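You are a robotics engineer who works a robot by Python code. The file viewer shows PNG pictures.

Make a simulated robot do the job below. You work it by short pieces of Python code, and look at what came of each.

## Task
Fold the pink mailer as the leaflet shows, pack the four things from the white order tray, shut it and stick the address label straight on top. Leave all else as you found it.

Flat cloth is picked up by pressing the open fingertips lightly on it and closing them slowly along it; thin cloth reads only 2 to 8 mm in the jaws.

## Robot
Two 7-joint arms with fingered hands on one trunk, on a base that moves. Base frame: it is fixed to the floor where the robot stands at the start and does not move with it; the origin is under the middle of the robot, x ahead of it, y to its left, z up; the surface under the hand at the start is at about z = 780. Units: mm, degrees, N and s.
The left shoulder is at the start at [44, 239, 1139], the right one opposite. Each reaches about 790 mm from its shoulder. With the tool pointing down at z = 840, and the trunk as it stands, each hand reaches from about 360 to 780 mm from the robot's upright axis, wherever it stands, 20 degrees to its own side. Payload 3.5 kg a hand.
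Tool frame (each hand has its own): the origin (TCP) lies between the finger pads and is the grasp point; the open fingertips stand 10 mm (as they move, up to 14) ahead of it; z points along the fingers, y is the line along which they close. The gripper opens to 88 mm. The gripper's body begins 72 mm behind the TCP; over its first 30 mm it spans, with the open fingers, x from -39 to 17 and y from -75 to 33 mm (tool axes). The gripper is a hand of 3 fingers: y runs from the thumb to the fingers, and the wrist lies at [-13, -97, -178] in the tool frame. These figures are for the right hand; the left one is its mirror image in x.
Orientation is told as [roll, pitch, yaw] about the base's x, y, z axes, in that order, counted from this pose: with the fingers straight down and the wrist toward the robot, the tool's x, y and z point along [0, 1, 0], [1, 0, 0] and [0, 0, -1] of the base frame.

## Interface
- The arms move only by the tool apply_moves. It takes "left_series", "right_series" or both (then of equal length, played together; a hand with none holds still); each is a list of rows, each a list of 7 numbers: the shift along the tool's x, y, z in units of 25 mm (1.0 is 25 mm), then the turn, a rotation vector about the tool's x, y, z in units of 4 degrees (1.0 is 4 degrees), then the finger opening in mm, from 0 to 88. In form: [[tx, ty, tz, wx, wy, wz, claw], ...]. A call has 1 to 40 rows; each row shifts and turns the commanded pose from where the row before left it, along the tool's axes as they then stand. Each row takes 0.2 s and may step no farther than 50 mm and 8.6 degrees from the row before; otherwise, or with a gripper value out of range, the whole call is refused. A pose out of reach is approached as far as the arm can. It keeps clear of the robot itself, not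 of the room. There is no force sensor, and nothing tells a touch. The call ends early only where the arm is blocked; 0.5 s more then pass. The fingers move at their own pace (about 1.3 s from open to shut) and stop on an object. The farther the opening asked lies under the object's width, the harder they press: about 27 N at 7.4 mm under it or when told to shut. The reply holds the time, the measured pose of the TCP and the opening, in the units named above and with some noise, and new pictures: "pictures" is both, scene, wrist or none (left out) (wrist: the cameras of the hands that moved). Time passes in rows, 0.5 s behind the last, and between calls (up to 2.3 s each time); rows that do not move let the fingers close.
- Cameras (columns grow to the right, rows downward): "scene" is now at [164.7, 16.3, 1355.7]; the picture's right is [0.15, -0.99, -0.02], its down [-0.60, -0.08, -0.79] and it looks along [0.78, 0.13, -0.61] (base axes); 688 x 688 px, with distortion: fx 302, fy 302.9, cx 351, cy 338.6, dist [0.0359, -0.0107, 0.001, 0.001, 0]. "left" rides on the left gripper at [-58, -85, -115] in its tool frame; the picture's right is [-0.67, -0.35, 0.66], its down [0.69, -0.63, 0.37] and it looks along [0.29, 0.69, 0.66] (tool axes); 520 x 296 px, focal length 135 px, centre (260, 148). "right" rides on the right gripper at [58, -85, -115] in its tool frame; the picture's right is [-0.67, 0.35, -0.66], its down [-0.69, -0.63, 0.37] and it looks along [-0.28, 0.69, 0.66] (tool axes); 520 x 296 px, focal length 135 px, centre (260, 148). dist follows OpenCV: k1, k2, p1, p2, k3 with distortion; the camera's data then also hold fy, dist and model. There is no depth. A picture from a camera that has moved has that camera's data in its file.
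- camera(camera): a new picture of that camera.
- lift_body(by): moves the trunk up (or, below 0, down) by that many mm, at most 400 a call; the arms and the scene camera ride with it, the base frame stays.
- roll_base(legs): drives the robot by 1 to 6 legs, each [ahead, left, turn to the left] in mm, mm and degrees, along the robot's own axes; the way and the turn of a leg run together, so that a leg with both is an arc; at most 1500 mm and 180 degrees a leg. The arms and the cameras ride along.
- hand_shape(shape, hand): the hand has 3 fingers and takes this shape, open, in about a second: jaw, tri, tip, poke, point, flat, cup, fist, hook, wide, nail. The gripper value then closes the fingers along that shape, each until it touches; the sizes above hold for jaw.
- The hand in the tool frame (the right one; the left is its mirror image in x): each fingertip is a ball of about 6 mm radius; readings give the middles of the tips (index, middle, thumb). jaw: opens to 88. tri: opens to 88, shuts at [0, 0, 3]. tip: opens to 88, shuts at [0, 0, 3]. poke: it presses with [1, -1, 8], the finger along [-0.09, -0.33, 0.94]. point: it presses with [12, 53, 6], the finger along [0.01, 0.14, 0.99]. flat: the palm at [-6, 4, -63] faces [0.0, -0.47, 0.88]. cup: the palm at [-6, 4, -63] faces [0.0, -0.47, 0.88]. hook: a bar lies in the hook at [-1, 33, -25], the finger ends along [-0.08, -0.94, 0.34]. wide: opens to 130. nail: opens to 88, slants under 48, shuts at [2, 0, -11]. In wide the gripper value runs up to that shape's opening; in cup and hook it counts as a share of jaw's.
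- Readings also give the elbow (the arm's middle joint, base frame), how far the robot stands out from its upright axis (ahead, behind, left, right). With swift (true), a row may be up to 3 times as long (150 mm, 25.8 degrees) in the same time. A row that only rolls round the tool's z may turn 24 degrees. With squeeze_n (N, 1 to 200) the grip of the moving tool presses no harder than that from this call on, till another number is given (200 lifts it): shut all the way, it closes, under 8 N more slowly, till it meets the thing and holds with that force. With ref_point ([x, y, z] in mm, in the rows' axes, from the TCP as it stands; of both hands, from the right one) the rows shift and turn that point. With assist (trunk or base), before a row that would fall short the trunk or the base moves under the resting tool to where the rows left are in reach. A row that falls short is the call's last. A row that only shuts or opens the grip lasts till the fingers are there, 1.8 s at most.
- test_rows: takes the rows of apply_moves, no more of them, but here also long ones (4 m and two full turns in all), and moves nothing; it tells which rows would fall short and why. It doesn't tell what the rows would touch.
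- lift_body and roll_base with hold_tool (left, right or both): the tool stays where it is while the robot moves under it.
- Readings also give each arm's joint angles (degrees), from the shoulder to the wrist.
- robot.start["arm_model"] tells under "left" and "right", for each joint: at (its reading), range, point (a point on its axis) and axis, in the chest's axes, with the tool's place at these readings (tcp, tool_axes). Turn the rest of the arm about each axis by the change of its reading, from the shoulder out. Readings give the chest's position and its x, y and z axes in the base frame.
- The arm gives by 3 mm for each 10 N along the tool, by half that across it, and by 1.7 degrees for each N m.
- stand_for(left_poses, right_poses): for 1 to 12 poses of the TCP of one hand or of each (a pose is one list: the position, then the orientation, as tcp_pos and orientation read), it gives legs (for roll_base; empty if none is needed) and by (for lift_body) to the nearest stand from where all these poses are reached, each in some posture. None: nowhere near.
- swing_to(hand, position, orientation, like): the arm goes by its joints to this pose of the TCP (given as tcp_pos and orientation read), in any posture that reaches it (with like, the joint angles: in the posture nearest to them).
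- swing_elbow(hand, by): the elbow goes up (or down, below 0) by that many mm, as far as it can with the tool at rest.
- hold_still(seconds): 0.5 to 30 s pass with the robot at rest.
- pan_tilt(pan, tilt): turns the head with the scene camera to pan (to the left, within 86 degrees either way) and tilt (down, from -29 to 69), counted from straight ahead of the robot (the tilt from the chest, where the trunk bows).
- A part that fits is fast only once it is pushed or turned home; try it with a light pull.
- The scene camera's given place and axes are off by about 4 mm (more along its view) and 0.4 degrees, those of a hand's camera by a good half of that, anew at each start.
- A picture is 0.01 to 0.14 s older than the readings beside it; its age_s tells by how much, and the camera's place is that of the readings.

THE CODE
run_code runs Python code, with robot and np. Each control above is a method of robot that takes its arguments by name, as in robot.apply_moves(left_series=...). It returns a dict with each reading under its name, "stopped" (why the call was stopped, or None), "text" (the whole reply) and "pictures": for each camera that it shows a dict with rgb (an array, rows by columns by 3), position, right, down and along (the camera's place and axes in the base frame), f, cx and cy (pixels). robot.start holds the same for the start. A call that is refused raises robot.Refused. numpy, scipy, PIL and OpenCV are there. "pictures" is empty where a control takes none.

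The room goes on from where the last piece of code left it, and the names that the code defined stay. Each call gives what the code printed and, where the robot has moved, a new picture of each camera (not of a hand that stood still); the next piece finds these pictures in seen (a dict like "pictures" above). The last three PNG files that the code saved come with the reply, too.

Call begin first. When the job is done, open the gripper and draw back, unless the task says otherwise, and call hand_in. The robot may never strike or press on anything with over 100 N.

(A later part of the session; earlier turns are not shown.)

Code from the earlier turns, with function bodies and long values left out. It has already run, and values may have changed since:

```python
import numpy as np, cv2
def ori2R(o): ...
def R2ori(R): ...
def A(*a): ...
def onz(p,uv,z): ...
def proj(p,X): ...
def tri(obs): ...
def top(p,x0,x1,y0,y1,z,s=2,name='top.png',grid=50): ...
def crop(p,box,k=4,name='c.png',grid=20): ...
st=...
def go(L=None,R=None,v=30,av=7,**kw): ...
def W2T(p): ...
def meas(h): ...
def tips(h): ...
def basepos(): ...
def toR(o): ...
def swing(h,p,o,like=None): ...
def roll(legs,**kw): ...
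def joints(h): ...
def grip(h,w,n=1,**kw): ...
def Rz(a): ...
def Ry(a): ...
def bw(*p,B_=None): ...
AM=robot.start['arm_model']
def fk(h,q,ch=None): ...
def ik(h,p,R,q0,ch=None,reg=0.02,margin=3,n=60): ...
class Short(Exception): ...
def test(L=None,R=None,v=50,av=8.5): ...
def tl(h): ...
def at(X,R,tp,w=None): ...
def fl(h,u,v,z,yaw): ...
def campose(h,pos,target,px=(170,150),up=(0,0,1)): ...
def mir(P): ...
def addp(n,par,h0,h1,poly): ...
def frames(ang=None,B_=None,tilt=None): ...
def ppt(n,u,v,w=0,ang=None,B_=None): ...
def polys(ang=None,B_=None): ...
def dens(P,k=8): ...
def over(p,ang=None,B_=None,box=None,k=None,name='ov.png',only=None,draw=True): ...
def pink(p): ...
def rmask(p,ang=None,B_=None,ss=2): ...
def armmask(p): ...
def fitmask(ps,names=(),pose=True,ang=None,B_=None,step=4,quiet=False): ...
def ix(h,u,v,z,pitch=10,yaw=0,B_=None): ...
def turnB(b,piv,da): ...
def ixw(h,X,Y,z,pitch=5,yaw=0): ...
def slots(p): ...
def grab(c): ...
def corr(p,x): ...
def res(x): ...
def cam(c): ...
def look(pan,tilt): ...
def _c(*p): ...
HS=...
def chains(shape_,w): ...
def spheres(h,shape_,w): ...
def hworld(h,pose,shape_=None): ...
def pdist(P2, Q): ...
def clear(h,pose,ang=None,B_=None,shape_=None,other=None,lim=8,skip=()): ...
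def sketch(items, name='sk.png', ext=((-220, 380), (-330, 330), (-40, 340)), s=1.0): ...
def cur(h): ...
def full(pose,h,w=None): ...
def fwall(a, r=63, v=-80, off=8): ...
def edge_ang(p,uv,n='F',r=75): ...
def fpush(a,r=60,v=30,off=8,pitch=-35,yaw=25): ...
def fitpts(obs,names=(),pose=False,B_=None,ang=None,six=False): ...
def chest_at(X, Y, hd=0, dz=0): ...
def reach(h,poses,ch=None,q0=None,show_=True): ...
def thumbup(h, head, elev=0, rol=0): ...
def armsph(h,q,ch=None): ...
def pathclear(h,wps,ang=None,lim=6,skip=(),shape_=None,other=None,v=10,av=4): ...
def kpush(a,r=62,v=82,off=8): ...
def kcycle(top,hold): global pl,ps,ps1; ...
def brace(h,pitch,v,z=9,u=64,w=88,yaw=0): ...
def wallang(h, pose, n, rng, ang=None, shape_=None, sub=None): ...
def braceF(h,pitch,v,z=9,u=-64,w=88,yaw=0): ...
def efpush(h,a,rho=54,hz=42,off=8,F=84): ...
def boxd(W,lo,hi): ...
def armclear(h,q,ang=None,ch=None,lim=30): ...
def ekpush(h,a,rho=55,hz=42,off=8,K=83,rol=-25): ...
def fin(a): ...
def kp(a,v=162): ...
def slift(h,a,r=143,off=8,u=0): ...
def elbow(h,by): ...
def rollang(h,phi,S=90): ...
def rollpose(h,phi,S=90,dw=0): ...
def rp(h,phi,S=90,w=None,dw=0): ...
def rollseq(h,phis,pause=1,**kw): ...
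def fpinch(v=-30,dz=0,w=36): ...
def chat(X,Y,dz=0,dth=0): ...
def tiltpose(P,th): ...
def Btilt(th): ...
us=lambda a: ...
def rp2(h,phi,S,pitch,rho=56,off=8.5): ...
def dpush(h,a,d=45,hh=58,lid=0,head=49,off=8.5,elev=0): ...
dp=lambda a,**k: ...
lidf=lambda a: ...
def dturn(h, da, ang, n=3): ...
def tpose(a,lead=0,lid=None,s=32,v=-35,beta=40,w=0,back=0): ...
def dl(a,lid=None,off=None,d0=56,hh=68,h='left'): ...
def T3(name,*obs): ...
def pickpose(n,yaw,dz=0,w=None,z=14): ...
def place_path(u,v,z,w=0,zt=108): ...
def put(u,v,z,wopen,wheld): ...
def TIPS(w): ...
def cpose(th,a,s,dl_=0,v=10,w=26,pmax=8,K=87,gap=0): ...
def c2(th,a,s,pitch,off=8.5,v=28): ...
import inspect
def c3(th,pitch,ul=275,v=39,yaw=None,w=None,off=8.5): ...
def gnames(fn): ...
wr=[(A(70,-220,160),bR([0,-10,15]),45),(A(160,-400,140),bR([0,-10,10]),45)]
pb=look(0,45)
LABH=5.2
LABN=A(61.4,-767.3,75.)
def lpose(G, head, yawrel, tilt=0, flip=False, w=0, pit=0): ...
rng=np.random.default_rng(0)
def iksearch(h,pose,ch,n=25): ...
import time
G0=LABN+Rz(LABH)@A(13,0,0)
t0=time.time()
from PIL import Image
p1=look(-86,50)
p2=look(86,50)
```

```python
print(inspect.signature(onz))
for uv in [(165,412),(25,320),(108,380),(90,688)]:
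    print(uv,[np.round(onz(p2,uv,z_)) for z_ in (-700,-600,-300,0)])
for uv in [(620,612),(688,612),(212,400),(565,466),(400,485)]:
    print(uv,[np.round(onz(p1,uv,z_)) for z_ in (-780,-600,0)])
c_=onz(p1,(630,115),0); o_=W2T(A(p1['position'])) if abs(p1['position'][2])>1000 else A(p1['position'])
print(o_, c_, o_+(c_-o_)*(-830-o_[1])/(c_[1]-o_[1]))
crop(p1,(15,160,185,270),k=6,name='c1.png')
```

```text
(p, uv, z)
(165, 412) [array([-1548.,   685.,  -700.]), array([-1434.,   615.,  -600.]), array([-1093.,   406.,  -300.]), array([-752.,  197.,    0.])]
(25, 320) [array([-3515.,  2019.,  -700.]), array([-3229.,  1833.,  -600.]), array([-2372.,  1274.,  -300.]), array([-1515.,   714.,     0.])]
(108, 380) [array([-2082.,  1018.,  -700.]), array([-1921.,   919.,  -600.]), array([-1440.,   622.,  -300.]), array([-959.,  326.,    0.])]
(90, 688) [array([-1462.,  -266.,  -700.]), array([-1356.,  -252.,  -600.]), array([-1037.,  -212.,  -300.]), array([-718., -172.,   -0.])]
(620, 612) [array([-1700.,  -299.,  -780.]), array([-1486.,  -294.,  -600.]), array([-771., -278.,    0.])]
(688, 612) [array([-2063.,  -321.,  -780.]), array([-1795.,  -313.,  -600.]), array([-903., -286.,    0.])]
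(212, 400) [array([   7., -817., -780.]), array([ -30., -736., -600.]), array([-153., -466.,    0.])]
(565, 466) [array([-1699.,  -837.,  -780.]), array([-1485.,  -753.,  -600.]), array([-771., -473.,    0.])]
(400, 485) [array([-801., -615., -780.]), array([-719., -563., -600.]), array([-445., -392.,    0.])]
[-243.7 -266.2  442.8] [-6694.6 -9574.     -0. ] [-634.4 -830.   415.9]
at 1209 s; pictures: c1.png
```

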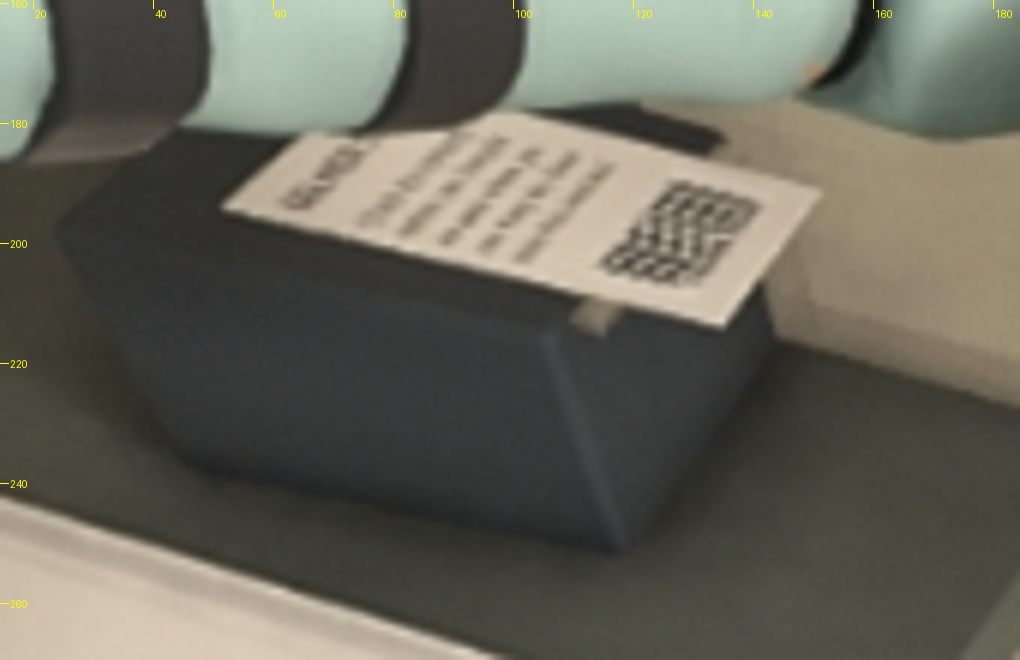

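```python
YR=-12
for Xb,Yb in [(-450,-400),(-520,-400),(-560,-400),(-520,-440),(-560,-440),(-560,-350)]:
    ch_=chat(Xb,Yb)
    q_,e_=ik('right',*lpose(G0,LABH,YR)[:2],A(10,5,5,110,0,30,0),ch_,n=80)
    print(Xb,Yb,np.round(q_).astype(int),'%.1f'%e_,np.round(fk('right',q_,ch_)[2][3]),armclear('right',q_,None,ch_,80))
Gp=bw(-42,-20,110)
for Xb,Yb in [(-450,-50),(-450,50),(-500,0),(-450,-120),(-400,0)]:
    ch_=chat(Xb,Yb)
    q_,e_=ik('right',*lpose(Gp,2.7,YR,18)[:2],A(10,15,-20,110,0,30,0),ch_,n=80)
    print(Xb,Yb,np.round(q_).astype(int),'%.1f'%e_,np.round(fk('right',q_,ch_)[2][3]),armclear('right',q_,None,ch_,40))
print(HS.keys()); print(HS['jaw'] if 'jaw' in HS else '')
```

```text
-450 -400 [  5  11  16 110   0  30  -1] 0.0 [-384. -703.  -50.] {'table': 11, 'rwall': 10, 'printer': 73}
-520 -400 [18 12 16 98 -1 30 -2] 0.0 [-385. -706.  -49.] {'table': 11, 'rwall': 10, 'printer': 73}
-560 -400 [25 13 16 89 -2 32 -3] 0.0 [-386. -707.  -42.] {'table': 11, 'rwall': 10, 'printer': 73}
-520 -440 [ 18   7  14 100  -3  29  -6] 0.1 [-386. -717.  -54.] {'table': 12, 'rwall': 10, 'printer': 73}
-560 -440 [25  8 15 92 -3 30 -6] 0.0 [-387. -718.  -47.] {'table': 11, 'rwall': 10, 'printer': 73}
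-560 -350 [25 20 18 85 -1 35  1] 0.1 [-383. -691.  -31.] {'table': 11, 'rwall': 10, 'printer': 73}
-450 -50 [  8 -20 -16 124 -76 -15  50] 0.2 [-376. -179.  -35.] {}
-450 50 [  9 -15   1 130  -3 -13 -11] 0.0 [-370. -114.  -47.] {}
-500 0 [ 18 -20   0 119 -28 -10   5] 0.2 [-377. -132.  -37.] {}
-450 -120 [ 11 -20 -27 115 -94 -28  70] 0.0 [-362. -243.  -34.] {}
-400 0 [ -5 -20 -14 135 -32  -7   6] 0.2 [-381. -132.  -26.] {}
dict_keys([('jaw', 88), ('jaw', 40), ('jaw', 0), ('wide', 130), ('nail', 44), ('nail', 88), ('nail', 0), ('poke', 0), ('point', 0), ('flat', 0), ('cup', 0), ('hook', 0)])
at 1209 s; pictures: none, as the robot has not moved
```

```python
YR=-15
ch_=chat(-680,-190)
PS=lpose(A(-680+520,-190-380,100),LABH,YR)
qS,e_=ik('right',PS[0],PS[1],A(10,15,10,105,0,30,0),ch_,n=80); print(np.round(qS),e_)
q_now=A(joints('right'))
for a_ in np.linspace(0,1,9):
    q_=q_now+(qS-q_now)*a_; f_=fk('right',q_,ch_)
    print('%.2f'%a_,np.round(f_[0]),'elbow',np.round(f_[2][3]),armclear('right',q_,None,ch_,100))
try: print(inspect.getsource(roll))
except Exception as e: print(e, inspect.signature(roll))
```

```text
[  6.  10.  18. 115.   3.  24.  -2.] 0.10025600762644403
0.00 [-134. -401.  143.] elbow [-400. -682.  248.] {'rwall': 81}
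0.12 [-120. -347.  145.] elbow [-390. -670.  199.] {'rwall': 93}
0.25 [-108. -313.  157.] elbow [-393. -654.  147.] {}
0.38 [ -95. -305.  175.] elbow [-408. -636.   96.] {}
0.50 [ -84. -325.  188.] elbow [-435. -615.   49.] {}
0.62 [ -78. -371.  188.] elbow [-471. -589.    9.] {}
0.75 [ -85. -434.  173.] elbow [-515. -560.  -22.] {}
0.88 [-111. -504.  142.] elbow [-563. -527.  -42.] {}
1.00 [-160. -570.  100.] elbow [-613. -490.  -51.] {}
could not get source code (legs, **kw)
at 1209 s; pictures: none, as the robot has not moved
```

```python
look(-20,35)
r_=roll([[-290,0,0]]); print(basepos())
r_=swing('right',PS[0],R2ori(PS[1]),like=[float(x) for x in qS])
print(joints('right'), meas('right'), st.r['right_orientation'], st.r['stands out'])
```

```text
t=1212.5 | L [-74.3  39.4 158.3] [  0.    0.  -58.2] w88.0 | R [-125.1 -397.   139.3] [  0.1 -10.   12.3] w45.4 
base [-674.7 -192.1   -0.1]
[-674.7 -192.1   -0.1]
solution.py:74: UserWarning: Gimbal lock detected. Setting third angle to zero since it is not possible to uniquely determine all angles.
code200:3: UserWarning: Gimbal lock detected. Setting third angle to zero since it is not possible to uniquely determine all angles.
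  r_=swing('right',PS[0],R2ori(PS[1]),like=[float(x) for x in qS])
Traceback (most recent call last):
  File "code200", line 3, in <module>
    r_=swing('right',PS[0],R2ori(PS[1]),like=[float(x) for x in qS])
Refused: it found no way there; nothing moved
at 1212 s; pictures: scene, right, left
```

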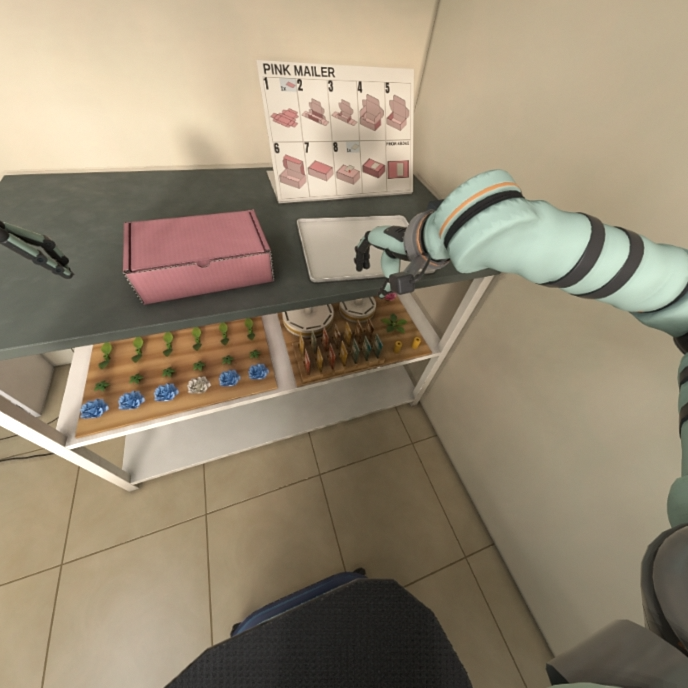

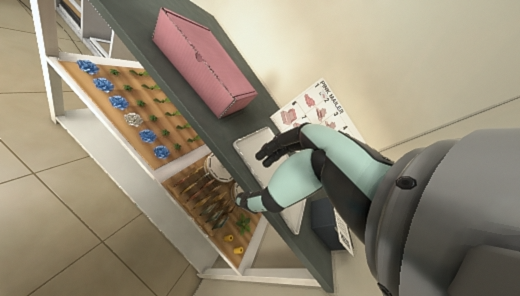

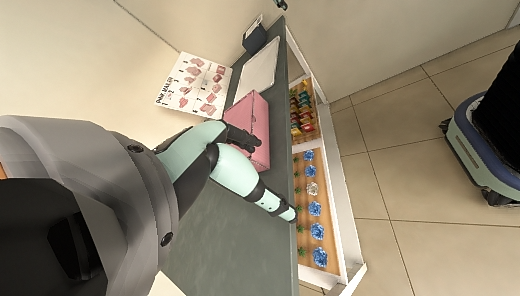

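```python
import warnings; warnings.filterwarnings('ignore')
q_now=A(joints('right'))
for a_ in (0.45,0.9):
    q_=q_now+(qS-q_now)*a_; f_=fk('right',q_)
    print(np.round(f_[0]),np.round(R2ori(f_[1])))
    r_=swing('right',f_[0],R2ori(f_[1]),like=[float(x) for x in q_])
    print(joints('right'),np.round(q_))
print(st.r['stands out'], W2T(A(st.r['right_elbow'])))
```

```text
[ -82. -312.  181.] [ 23. -53.  19.]
t=1215.0 | L [-74.3  39.  158.4] [  0.    0.  -58.2] w88.0 | R [ -82.8 -310.5  181.2] [ 22.9 -52.7  19. ] w45.4 
[ 55.1  71.6 -38.6 122.6   2.3 -25.3 101.5] [ 41.  48. -13. 121.  46. -36.  43.]
[-113. -516.  132.] [ 63. -85. -59.]
Traceback (most recent call last):
  File "code201", line 6, in <module>
    r_=swing('right',f_[0],R2ori(f_[1]),like=[float(x) for x in q_])
Refused: it found no way there; nothing moved
at 1215 s; pictures: scene, right
```

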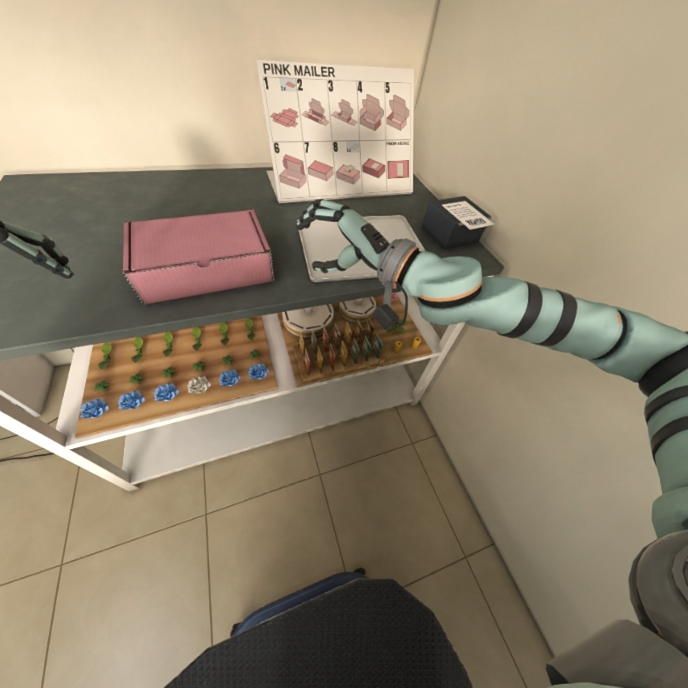

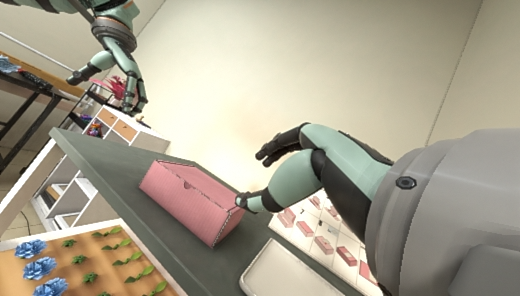

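```python
print(W2T(A(st.r['right_elbow'])))
r_=elbow('right',-200); print(joints('right'),W2T(A(st.r['right_elbow'])))
q_now=A(joints('right'))
wps=[]
for a_ in (0.25,0.5,0.75,1):
    q_=q_now+(qS-q_now)*a_; f_=fk('right',q_); wps.append((f_[0],f_[1],45))
reach('right',wps)
print(test(R=wps))
```

```text
[-408.3 -677.7  182.9]
elbow right [-424.3 -471.5  -17.2] [ 40.   12.9   9.8 121.8  65.8 -66.6  13.4]
[ 40.   12.9   9.8 121.8  65.8 -66.6  13.4] [-424.3 -471.5  -17.2]
   r [ 33   5  17 120  55 -50   2] e0 elbow [-461. -445.  -37.] wrist [-192. -457.  158.]
   r [ 26   2  21 118  51 -28 -14] e0 elbow [-503. -441.  -50.] wrist [-210. -497.  113.]
   r [ 14  11  16 117  52   2 -31] e0 elbow [-560. -492.  -51.] wrist [-244. -532.   72.]
   r [  3  23   9 115  39  32 -35] e0 elbow [-618. -553.  -29.] wrist [-289. -558.   36.]
['every row is in reach']
{'stopped': None, 'text': 'every row is in reach\nright fingertips at the last pose, as now bent (base frame): [[331.0, -77.0, 909.0], [331.0, -91.0, 909.0], [331.0, -82.0, 851.0]]', 'every row is in reach': '', 'right fingertips at the last pose, as now bent (base frame)': [[331.0, -77.0, 909.0], [331.0, -91.0, 909.0], [331.0, -82.0, 851.0]], 'pictures': {}}
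at 1217 s; pictures: scene
```

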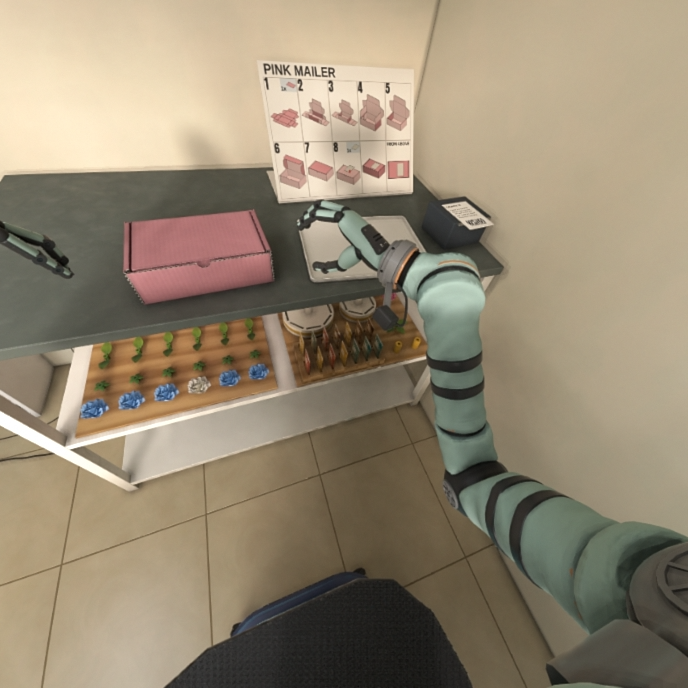

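```python
r_=go(R=wps,v=25,av=5)
print(joints('right'),W2T(A(st.r['right_elbow'])),st.r['stands out'])
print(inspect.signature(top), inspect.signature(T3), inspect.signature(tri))
```

```text
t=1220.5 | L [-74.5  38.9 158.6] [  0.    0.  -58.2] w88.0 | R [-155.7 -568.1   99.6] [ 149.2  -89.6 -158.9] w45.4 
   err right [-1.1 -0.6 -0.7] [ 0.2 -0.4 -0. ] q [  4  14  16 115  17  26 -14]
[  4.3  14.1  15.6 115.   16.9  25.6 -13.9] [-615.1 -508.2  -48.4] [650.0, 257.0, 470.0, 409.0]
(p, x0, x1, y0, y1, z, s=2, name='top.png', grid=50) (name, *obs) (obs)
at 1220 s; pictures: scene, right
```

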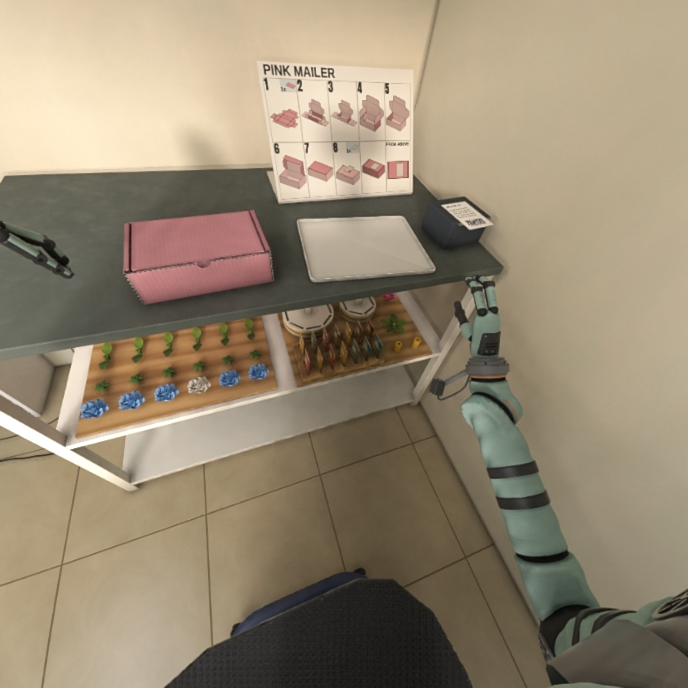

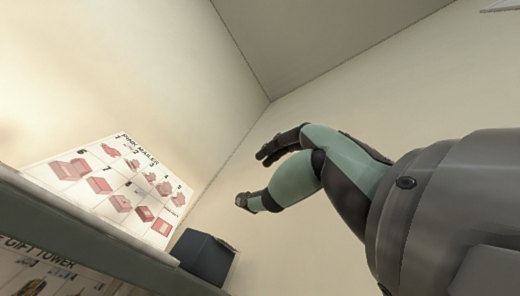

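```python
r_=roll([[0,-165,0],[160,0,0]]); print(basepos(),st.r['stands out'],W2T(A(st.r['right_elbow'])))
pa=look(-35,35); pr_=cam('right')
top(pa,20,230,-840,-680,75,s=5,name='t1.png',grid=20)
```

```text
t=1223.6 | L [  84.4 -127.3  159.1] [  0.1  -0.2 -58.2] w88.0 | R [   4.5 -732.7  101.6] [-179.5  -89.7  169.8] w45.4 
base [-514.9 -353.3   -0.1]
[-514.9 -353.3   -0.1] [650.0, 263.0, 470.0, 409.0] [-455.8 -674.8  -44.5]
at 1225 s; pictures: scene, right, left, t1.png
```

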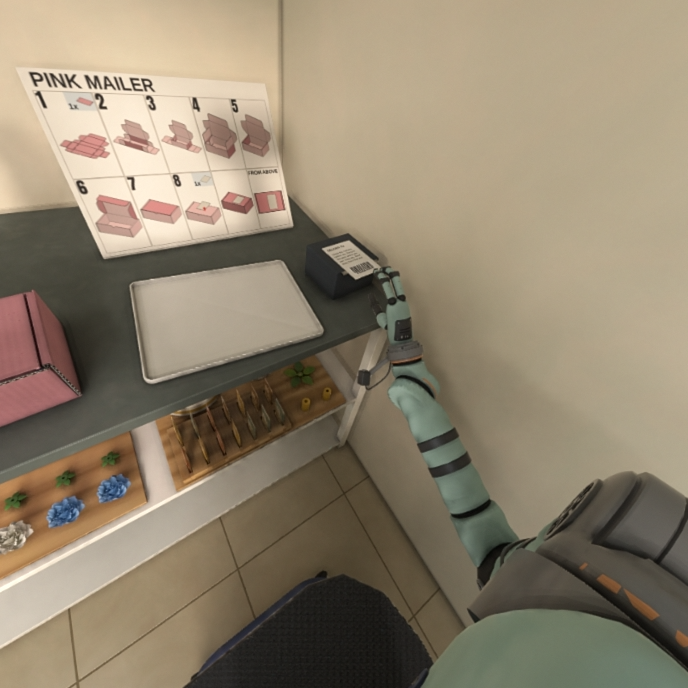

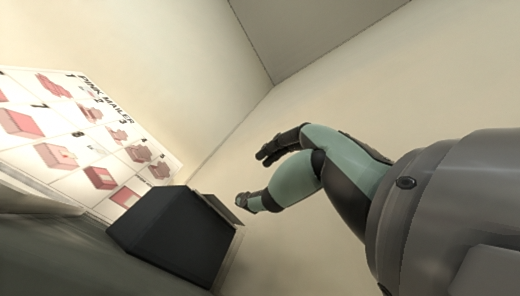

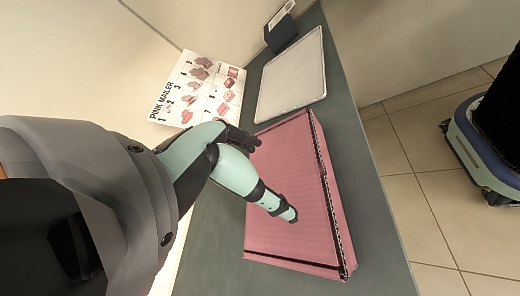

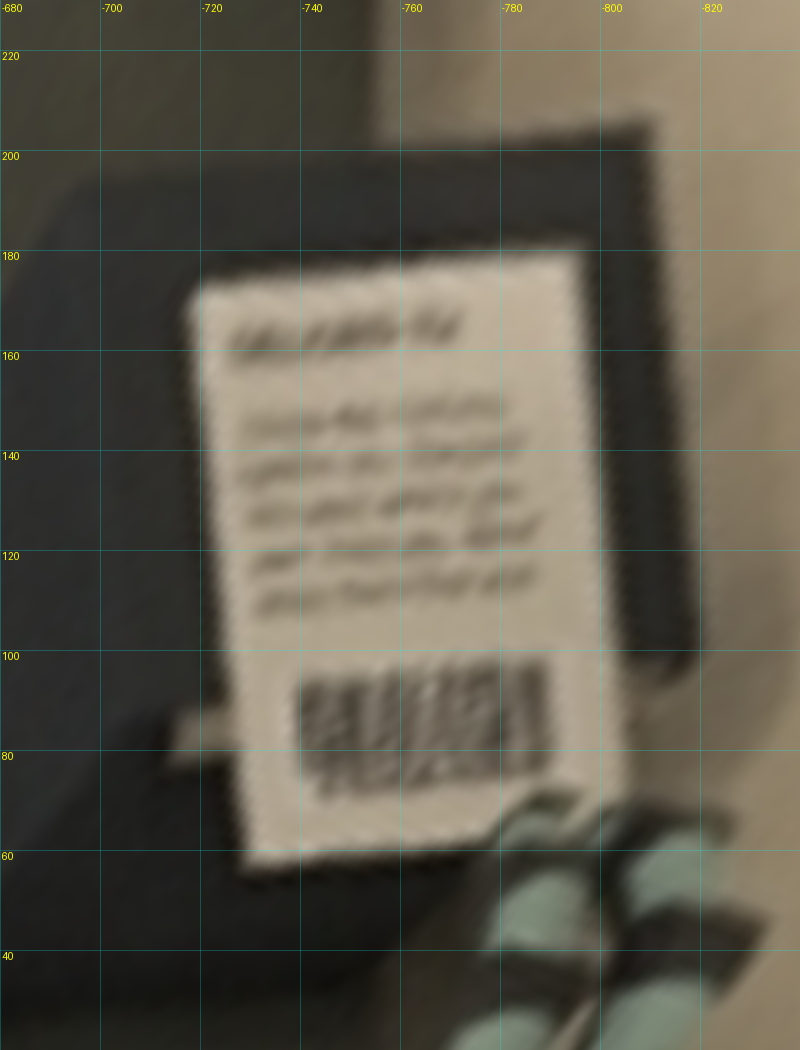

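```python
crop(pr_,(170,170,270,250),k=10,name='c1.png',grid=10); crop(pa,(315,230,395,290),k=12,name='c2.png',grid=10)
for nm_,X_ in [('NL',(57.4,-729.6,75)),('NR',(65.4,-805.1,75)),('FL',(171.3,-719,75))]: print(nm_,proj(pr_,A(X_)),proj(pa,A(X_)))
```

```text
NL [212.3 193.2] [355.1 279.1]
NR [244.9 225.3] [382.1 268.2]
FL [170.4 192.5] [321.5 248.3]
at 1225 s; pictures: c1.png, c2.png
```

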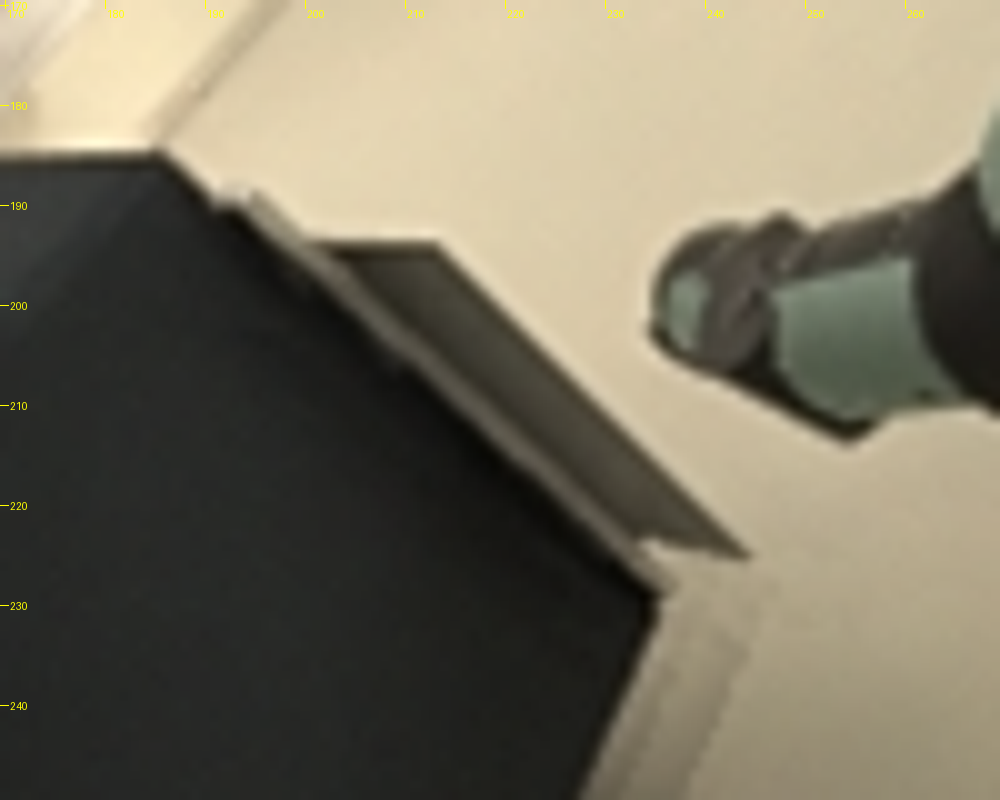

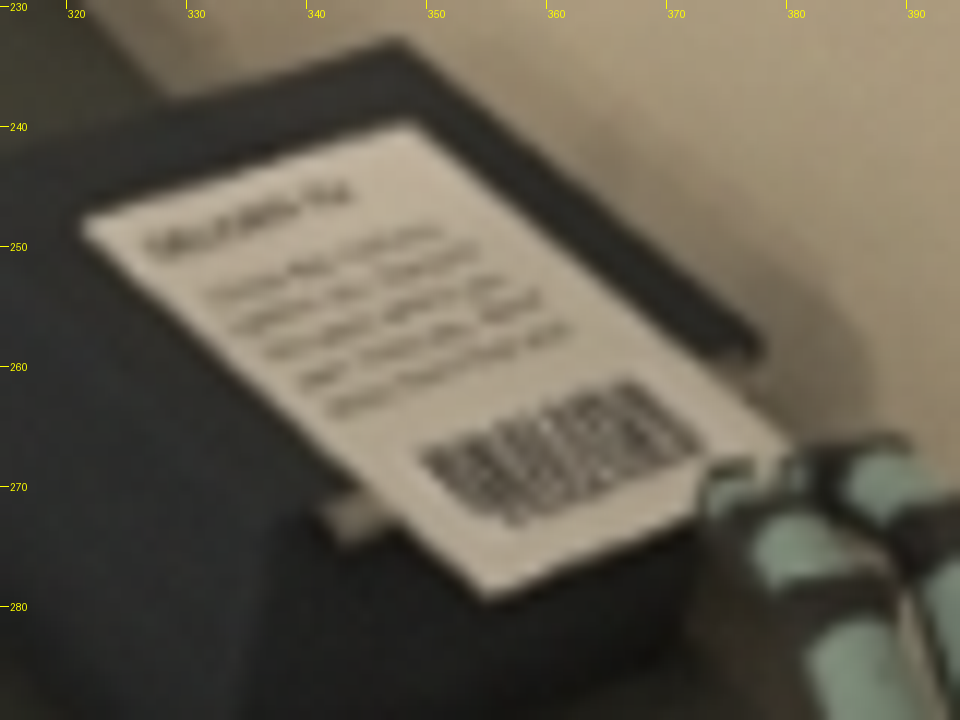

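```python
T3('NL',(pr_,(213.2,193.6)),(pa,(355.2,279.6)))
T3('lipL',(pr_,(195,188.8)),(pa,(343.3,275)))
T3('prnL',(pr_,(185.5,184.6)),(pa,(336.5,272.5)))
for z_ in (70,72,74,75): print(z_,onz(pr_,(195,188.8),z_),onz(pr_,(237,227.5),z_),onz(pr_,(244.8,225.2),z_),onz(pr_,(213.2,193.6),z_))
print(HS[('jaw',0)]); print(HS[('jaw',40)])
```

```text
NL [  56.3 -729.9   74.7] res 0.4
lipL [  79.  -716.4   73.2] res 0.4
prnL [  90.4 -707.2   73.6] res 0.3
70 [  68.6 -713.4   70. ] [  78.  -803.8   70. ] [  51.8 -792.5   70. ] [  43.7 -724.4   70. ]
72 [  74.7 -715.4   72. ] [  84.3 -809.1   72. ] [  57.2 -797.4   72. ] [  48.8 -726.9   72. ]
74 [  80.7 -717.4   74. ] [  90.7 -814.4   74. ] [  62.6 -802.3   74. ] [  53.9 -729.3   74. ]
75 [  83.7 -718.4   75. ] [  93.9 -817.1   75. ] [  65.3 -804.8   75. ] [  56.5 -730.5   75. ]
{'i': array([[  5.,  25., -70.],
       [  5.,  13., -32.],
       [  5.,   7., -11.],
       [  5.,   5.,   4.]]), 'm': array([[-11.,  27., -72.],
       [-10.,  27., -29.],
       [ -9.,  15.,  -8.],
       [ -9.,   4.,   3.]]), 't': array([[  0., -23., -82.],
       [  0., -19., -44.],
       [  0.,  -8., -17.],
       [  0.,  -5.,   2.]])}
{'i': array([[  5.,  25., -70.],
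       [  5.,  36., -33.],
       [  5.,  33., -10.],
       [  5.,  26.,   3.]]), 'm': array([[-11.,  27., -72.],
       [-10.,  43., -33.],
       [ -9.,  38., -11.],
       [ -9.,  26.,   4.]]), 't': array([[  0., -23., -82.],
       [  0., -35., -46.],
       [  0., -33., -17.],
       [  0., -26.,   3.]])}
at 1225 s; pictures: none, as the robot has not moved
```

```python
LABN=A(60.9,-767.4,74.8)
def lp(s_,dz=0,w=26,tilt=0): return lpose(LABN+Rz(LABH)@A(s_,0,dz),LABH,YR,tilt,False,w)
print(pathclear('right',[lp(-28),lp(9.5)]))
r_=go(R=[lp(-28)],v=8,av=3)
print(st.r['stands out'],W2T(A(st.r['right_elbow'])),armclear('right',A(joints('right')),None,None,60))
```

```text
{}
t=1226.6 | L [  86.4 -127.9  158.6] [  0.   -0.1 -58.1] w88.0 | R [  33.6 -772.4   72.8] [-177.6  -89.6  167.8] w25.6 
   err right [ 0.6 -2.5 -2. ] [-0.1 -0.4 -0. ] q [  8  20  16 102  15  34 -12]
[651.0, 263.0, 470.0, 445.0] [-427.7 -704.   -38.3] {'table': 53, 'rwall': 10}
at 1227 s; pictures: scene, right
```

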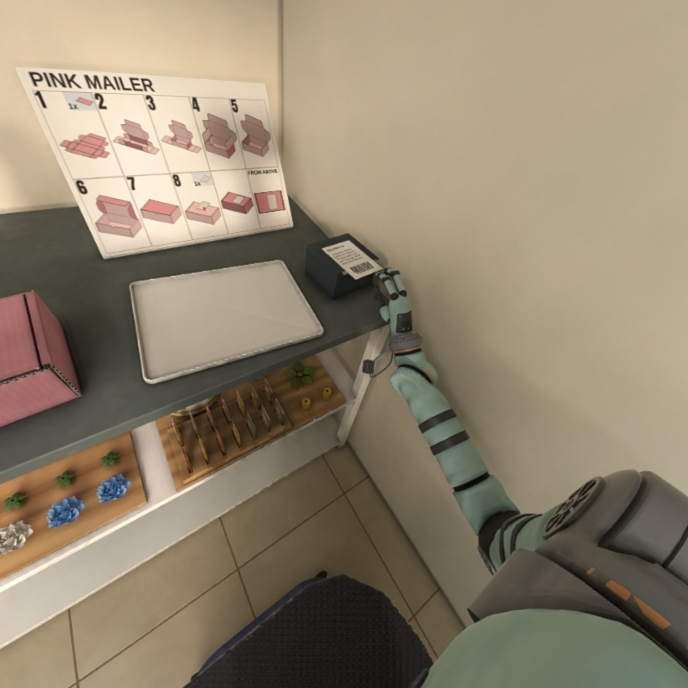

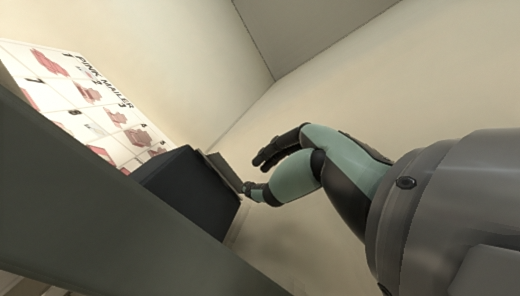

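```python
r_=go(R=[lp(-8,dz=0.5)],v=6,av=3)
r_=go(R=[lp(8.5,dz=0.5)],v=4,av=3)
pr_=cam('right'); pa=cam('scene')
print(tips('right'), st.r['stands out'])
crop(pr_,(190,110,320,220),k=8,name='c1.png',grid=10); crop(pa,(315,230,405,310),k=10,name='c2.png',grid=10)
for nm_,X_ in [('NL',(56.3,-729.9,74.7)),('NR',(65.4,-805.1,75))]: print(nm_,proj(pr_,A(X_)))
```

```text
t=1227.9 | L [  86.4 -127.9  158.6] [ -0.   -0.2 -58.2] w88.0 | R [  52.2 -771.2   73.6] [-179.1  -89.8  169.4] w25.4 
   err right [-0.7 -3.  -1.7] [-0.  -0.2  0.1] q [ 12  20  16  99  15  33 -12]
t=1229.2 | L [  86.5 -127.8  158.5] [  0.   0. -58.] w88.0 | R [  69.4 -768.2   72.8] [-175.5  -89.7  166. ] w25.4 
   err right [ 0.1 -1.5 -2.5] [-0.1 -0.3  0.2] q [ 15  20  15  96  15  33 -12]
[[  73.  -764.    90.6]
 [  71.3 -777.8   92.2]
 [  73.  -769.2   53. ]] [651.0, 263.0, 470.0, 441.0]
NL [242.1 145.9]
NR [274.8 195. ]
at 1229 s; pictures: scene, right, c1.png, c2.png
```

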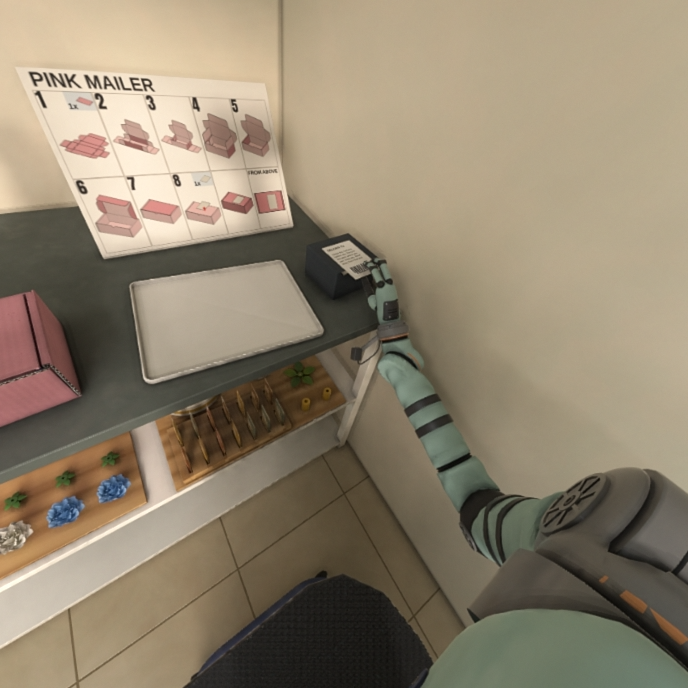

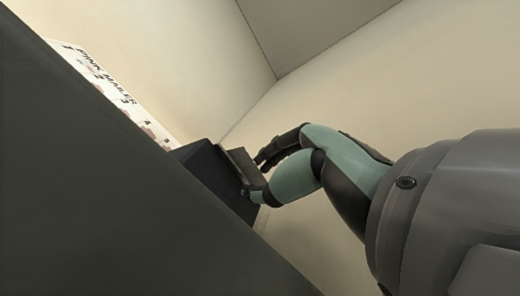

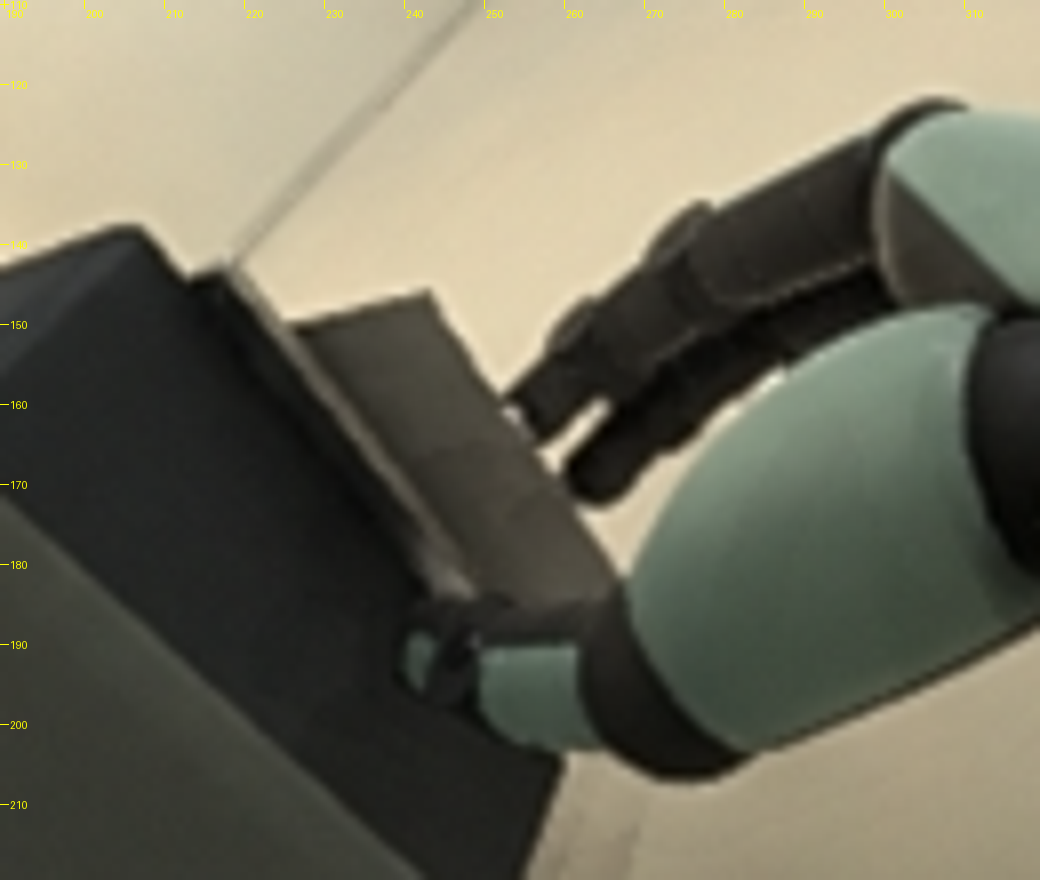

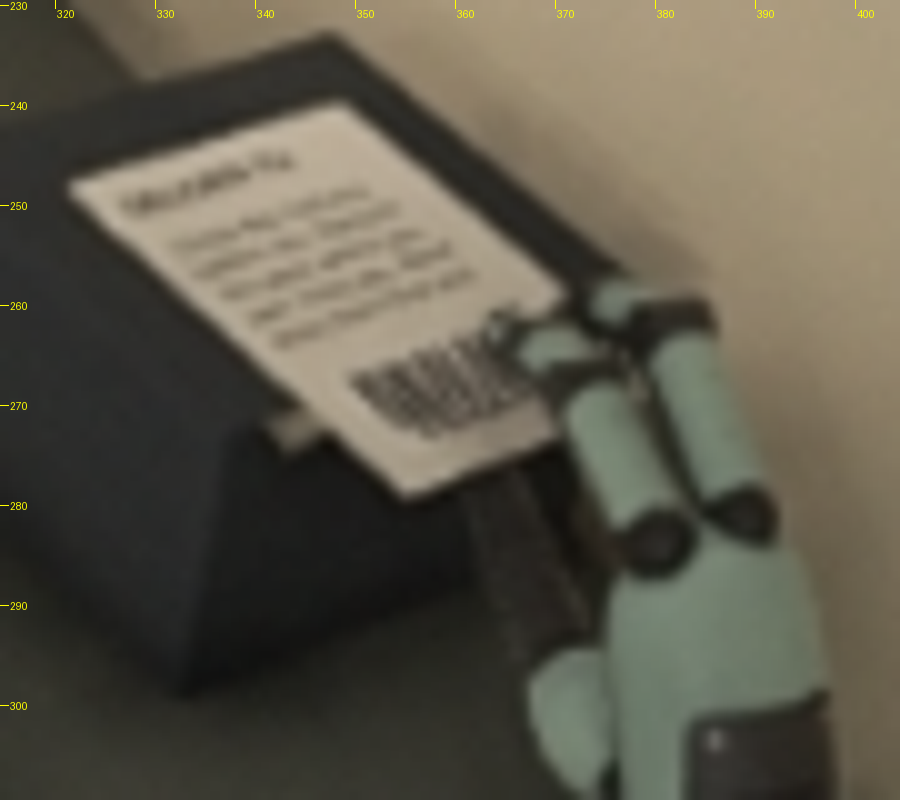

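```python
r_=go(R=[lp(9,dz=2.8)],v=3,av=3)
r_=go(R=[lp(9,dz=2.8,w=12)],v=3,av=3)
print(tl('right'))
r_=grip('right',0,squeeze_n=16)
print(tl('right'),st.r['right_width'])
pr_=cam('right'); pa=cam('scene')
crop(pr_,(190,110,320,220),k=8,name='c1.png',grid=10); crop(pa,(315,230,405,310),k=10,name='c2.png',grid=10)
```

```text
t=1229.7 | L [  86.5 -127.7  158.6] [  0.   0. -58.] w88.0 | R [  69.5 -767.9   75.9] [175.5 -89.7 174.7] w25.4 
   err right [-0.4 -1.3 -1.7] [-0.  -0.3 -0. ] q [ 15  20  15  96  15  33 -12]
t=1230.8 | L [  86.4 -127.8  158.6] [  0.   -0.1 -58.2] w88.0 | R [  69.4 -767.8   75.9] [179.9 -89.6 170.5] w13.6 
   err right [-0.5 -1.3 -1.7] [-0.1 -0.4  0.1] q [ 15  20  15  96  15  33 -12]
r z75.9 tips [[5.0, 8.8, 2.0], [-8.8, 13.9, 2.7], [0.7, -7.2, 1.0]] tz [84.7 89.8 68.7]
r z77.4 tips [[4.5, 3.8, 4.6], [-9.4, 5.3, 2.7], [0.0, -5.6, 3.4]] tz [81.2 82.7 71.8] 0.0
at 1232 s; pictures: scene, right, c1.png, c2.png
```

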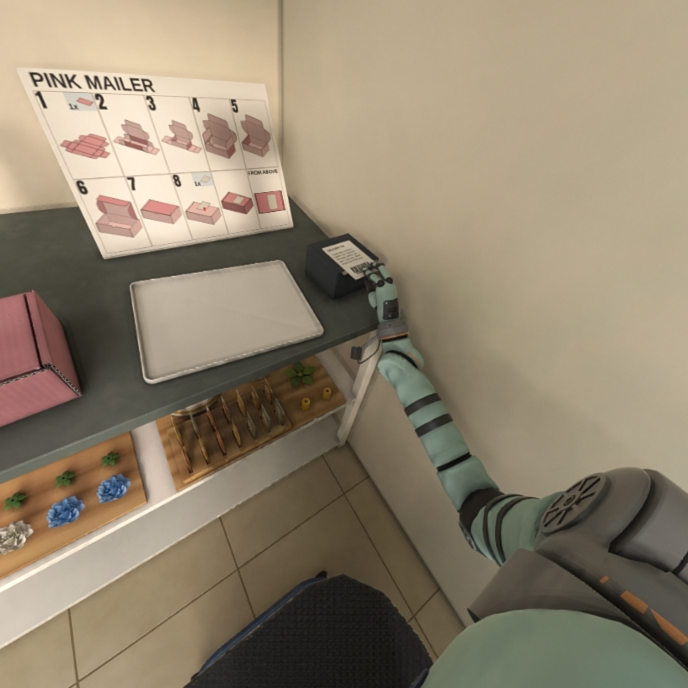

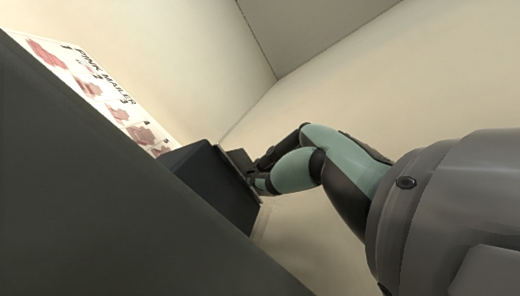

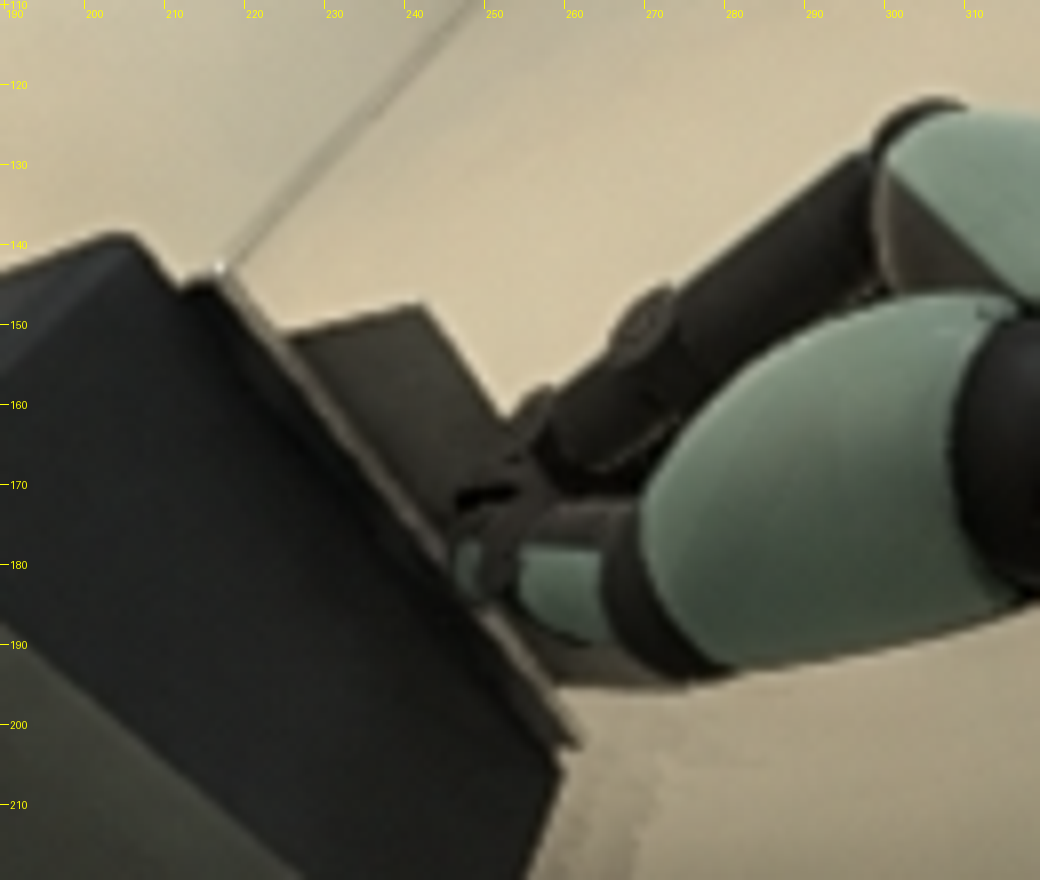

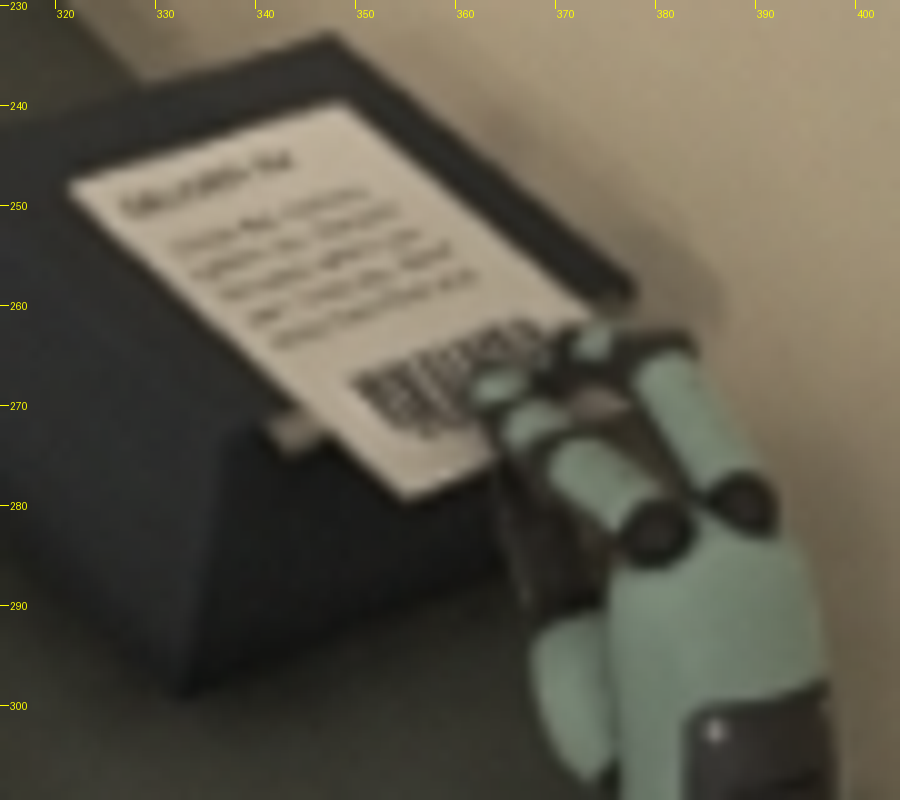

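```python
GR=meas('right')
r_=go(R=[lp(7,dz=8,w=0),lp(2,dz=14,w=0)],v=2,av=3)
print(tl('right'),st.r['right_width'])
pr_=cam('right'); pa=cam('scene')
crop(pr_,(170,110,320,230),k=7,name='c1.png',grid=10); crop(pa,(305,220,405,310),k=10,name='c2.png',grid=10)
```

```text
t=1233.5 | L [  86.4 -127.8  158.6] [  0.   -0.1 -58.2] w88.0 | R [  62.4 -768.1   87.4] [-173.6  -89.8  163.9] w0.0 
   err right [-0.5 -0.9 -1.4] [-0.1 -0.2  0.1] q [ 14  20  16 100  16  30 -12]
r z87.4 tips [[4.4, 4.6, 2.9], [-9.1, 3.7, 1.6], [0.1, -3.9, 1.4]] tz [92.  91.1 83.5] 0.0
at 1234 s; pictures: scene, right, c1.png, c2.png
```

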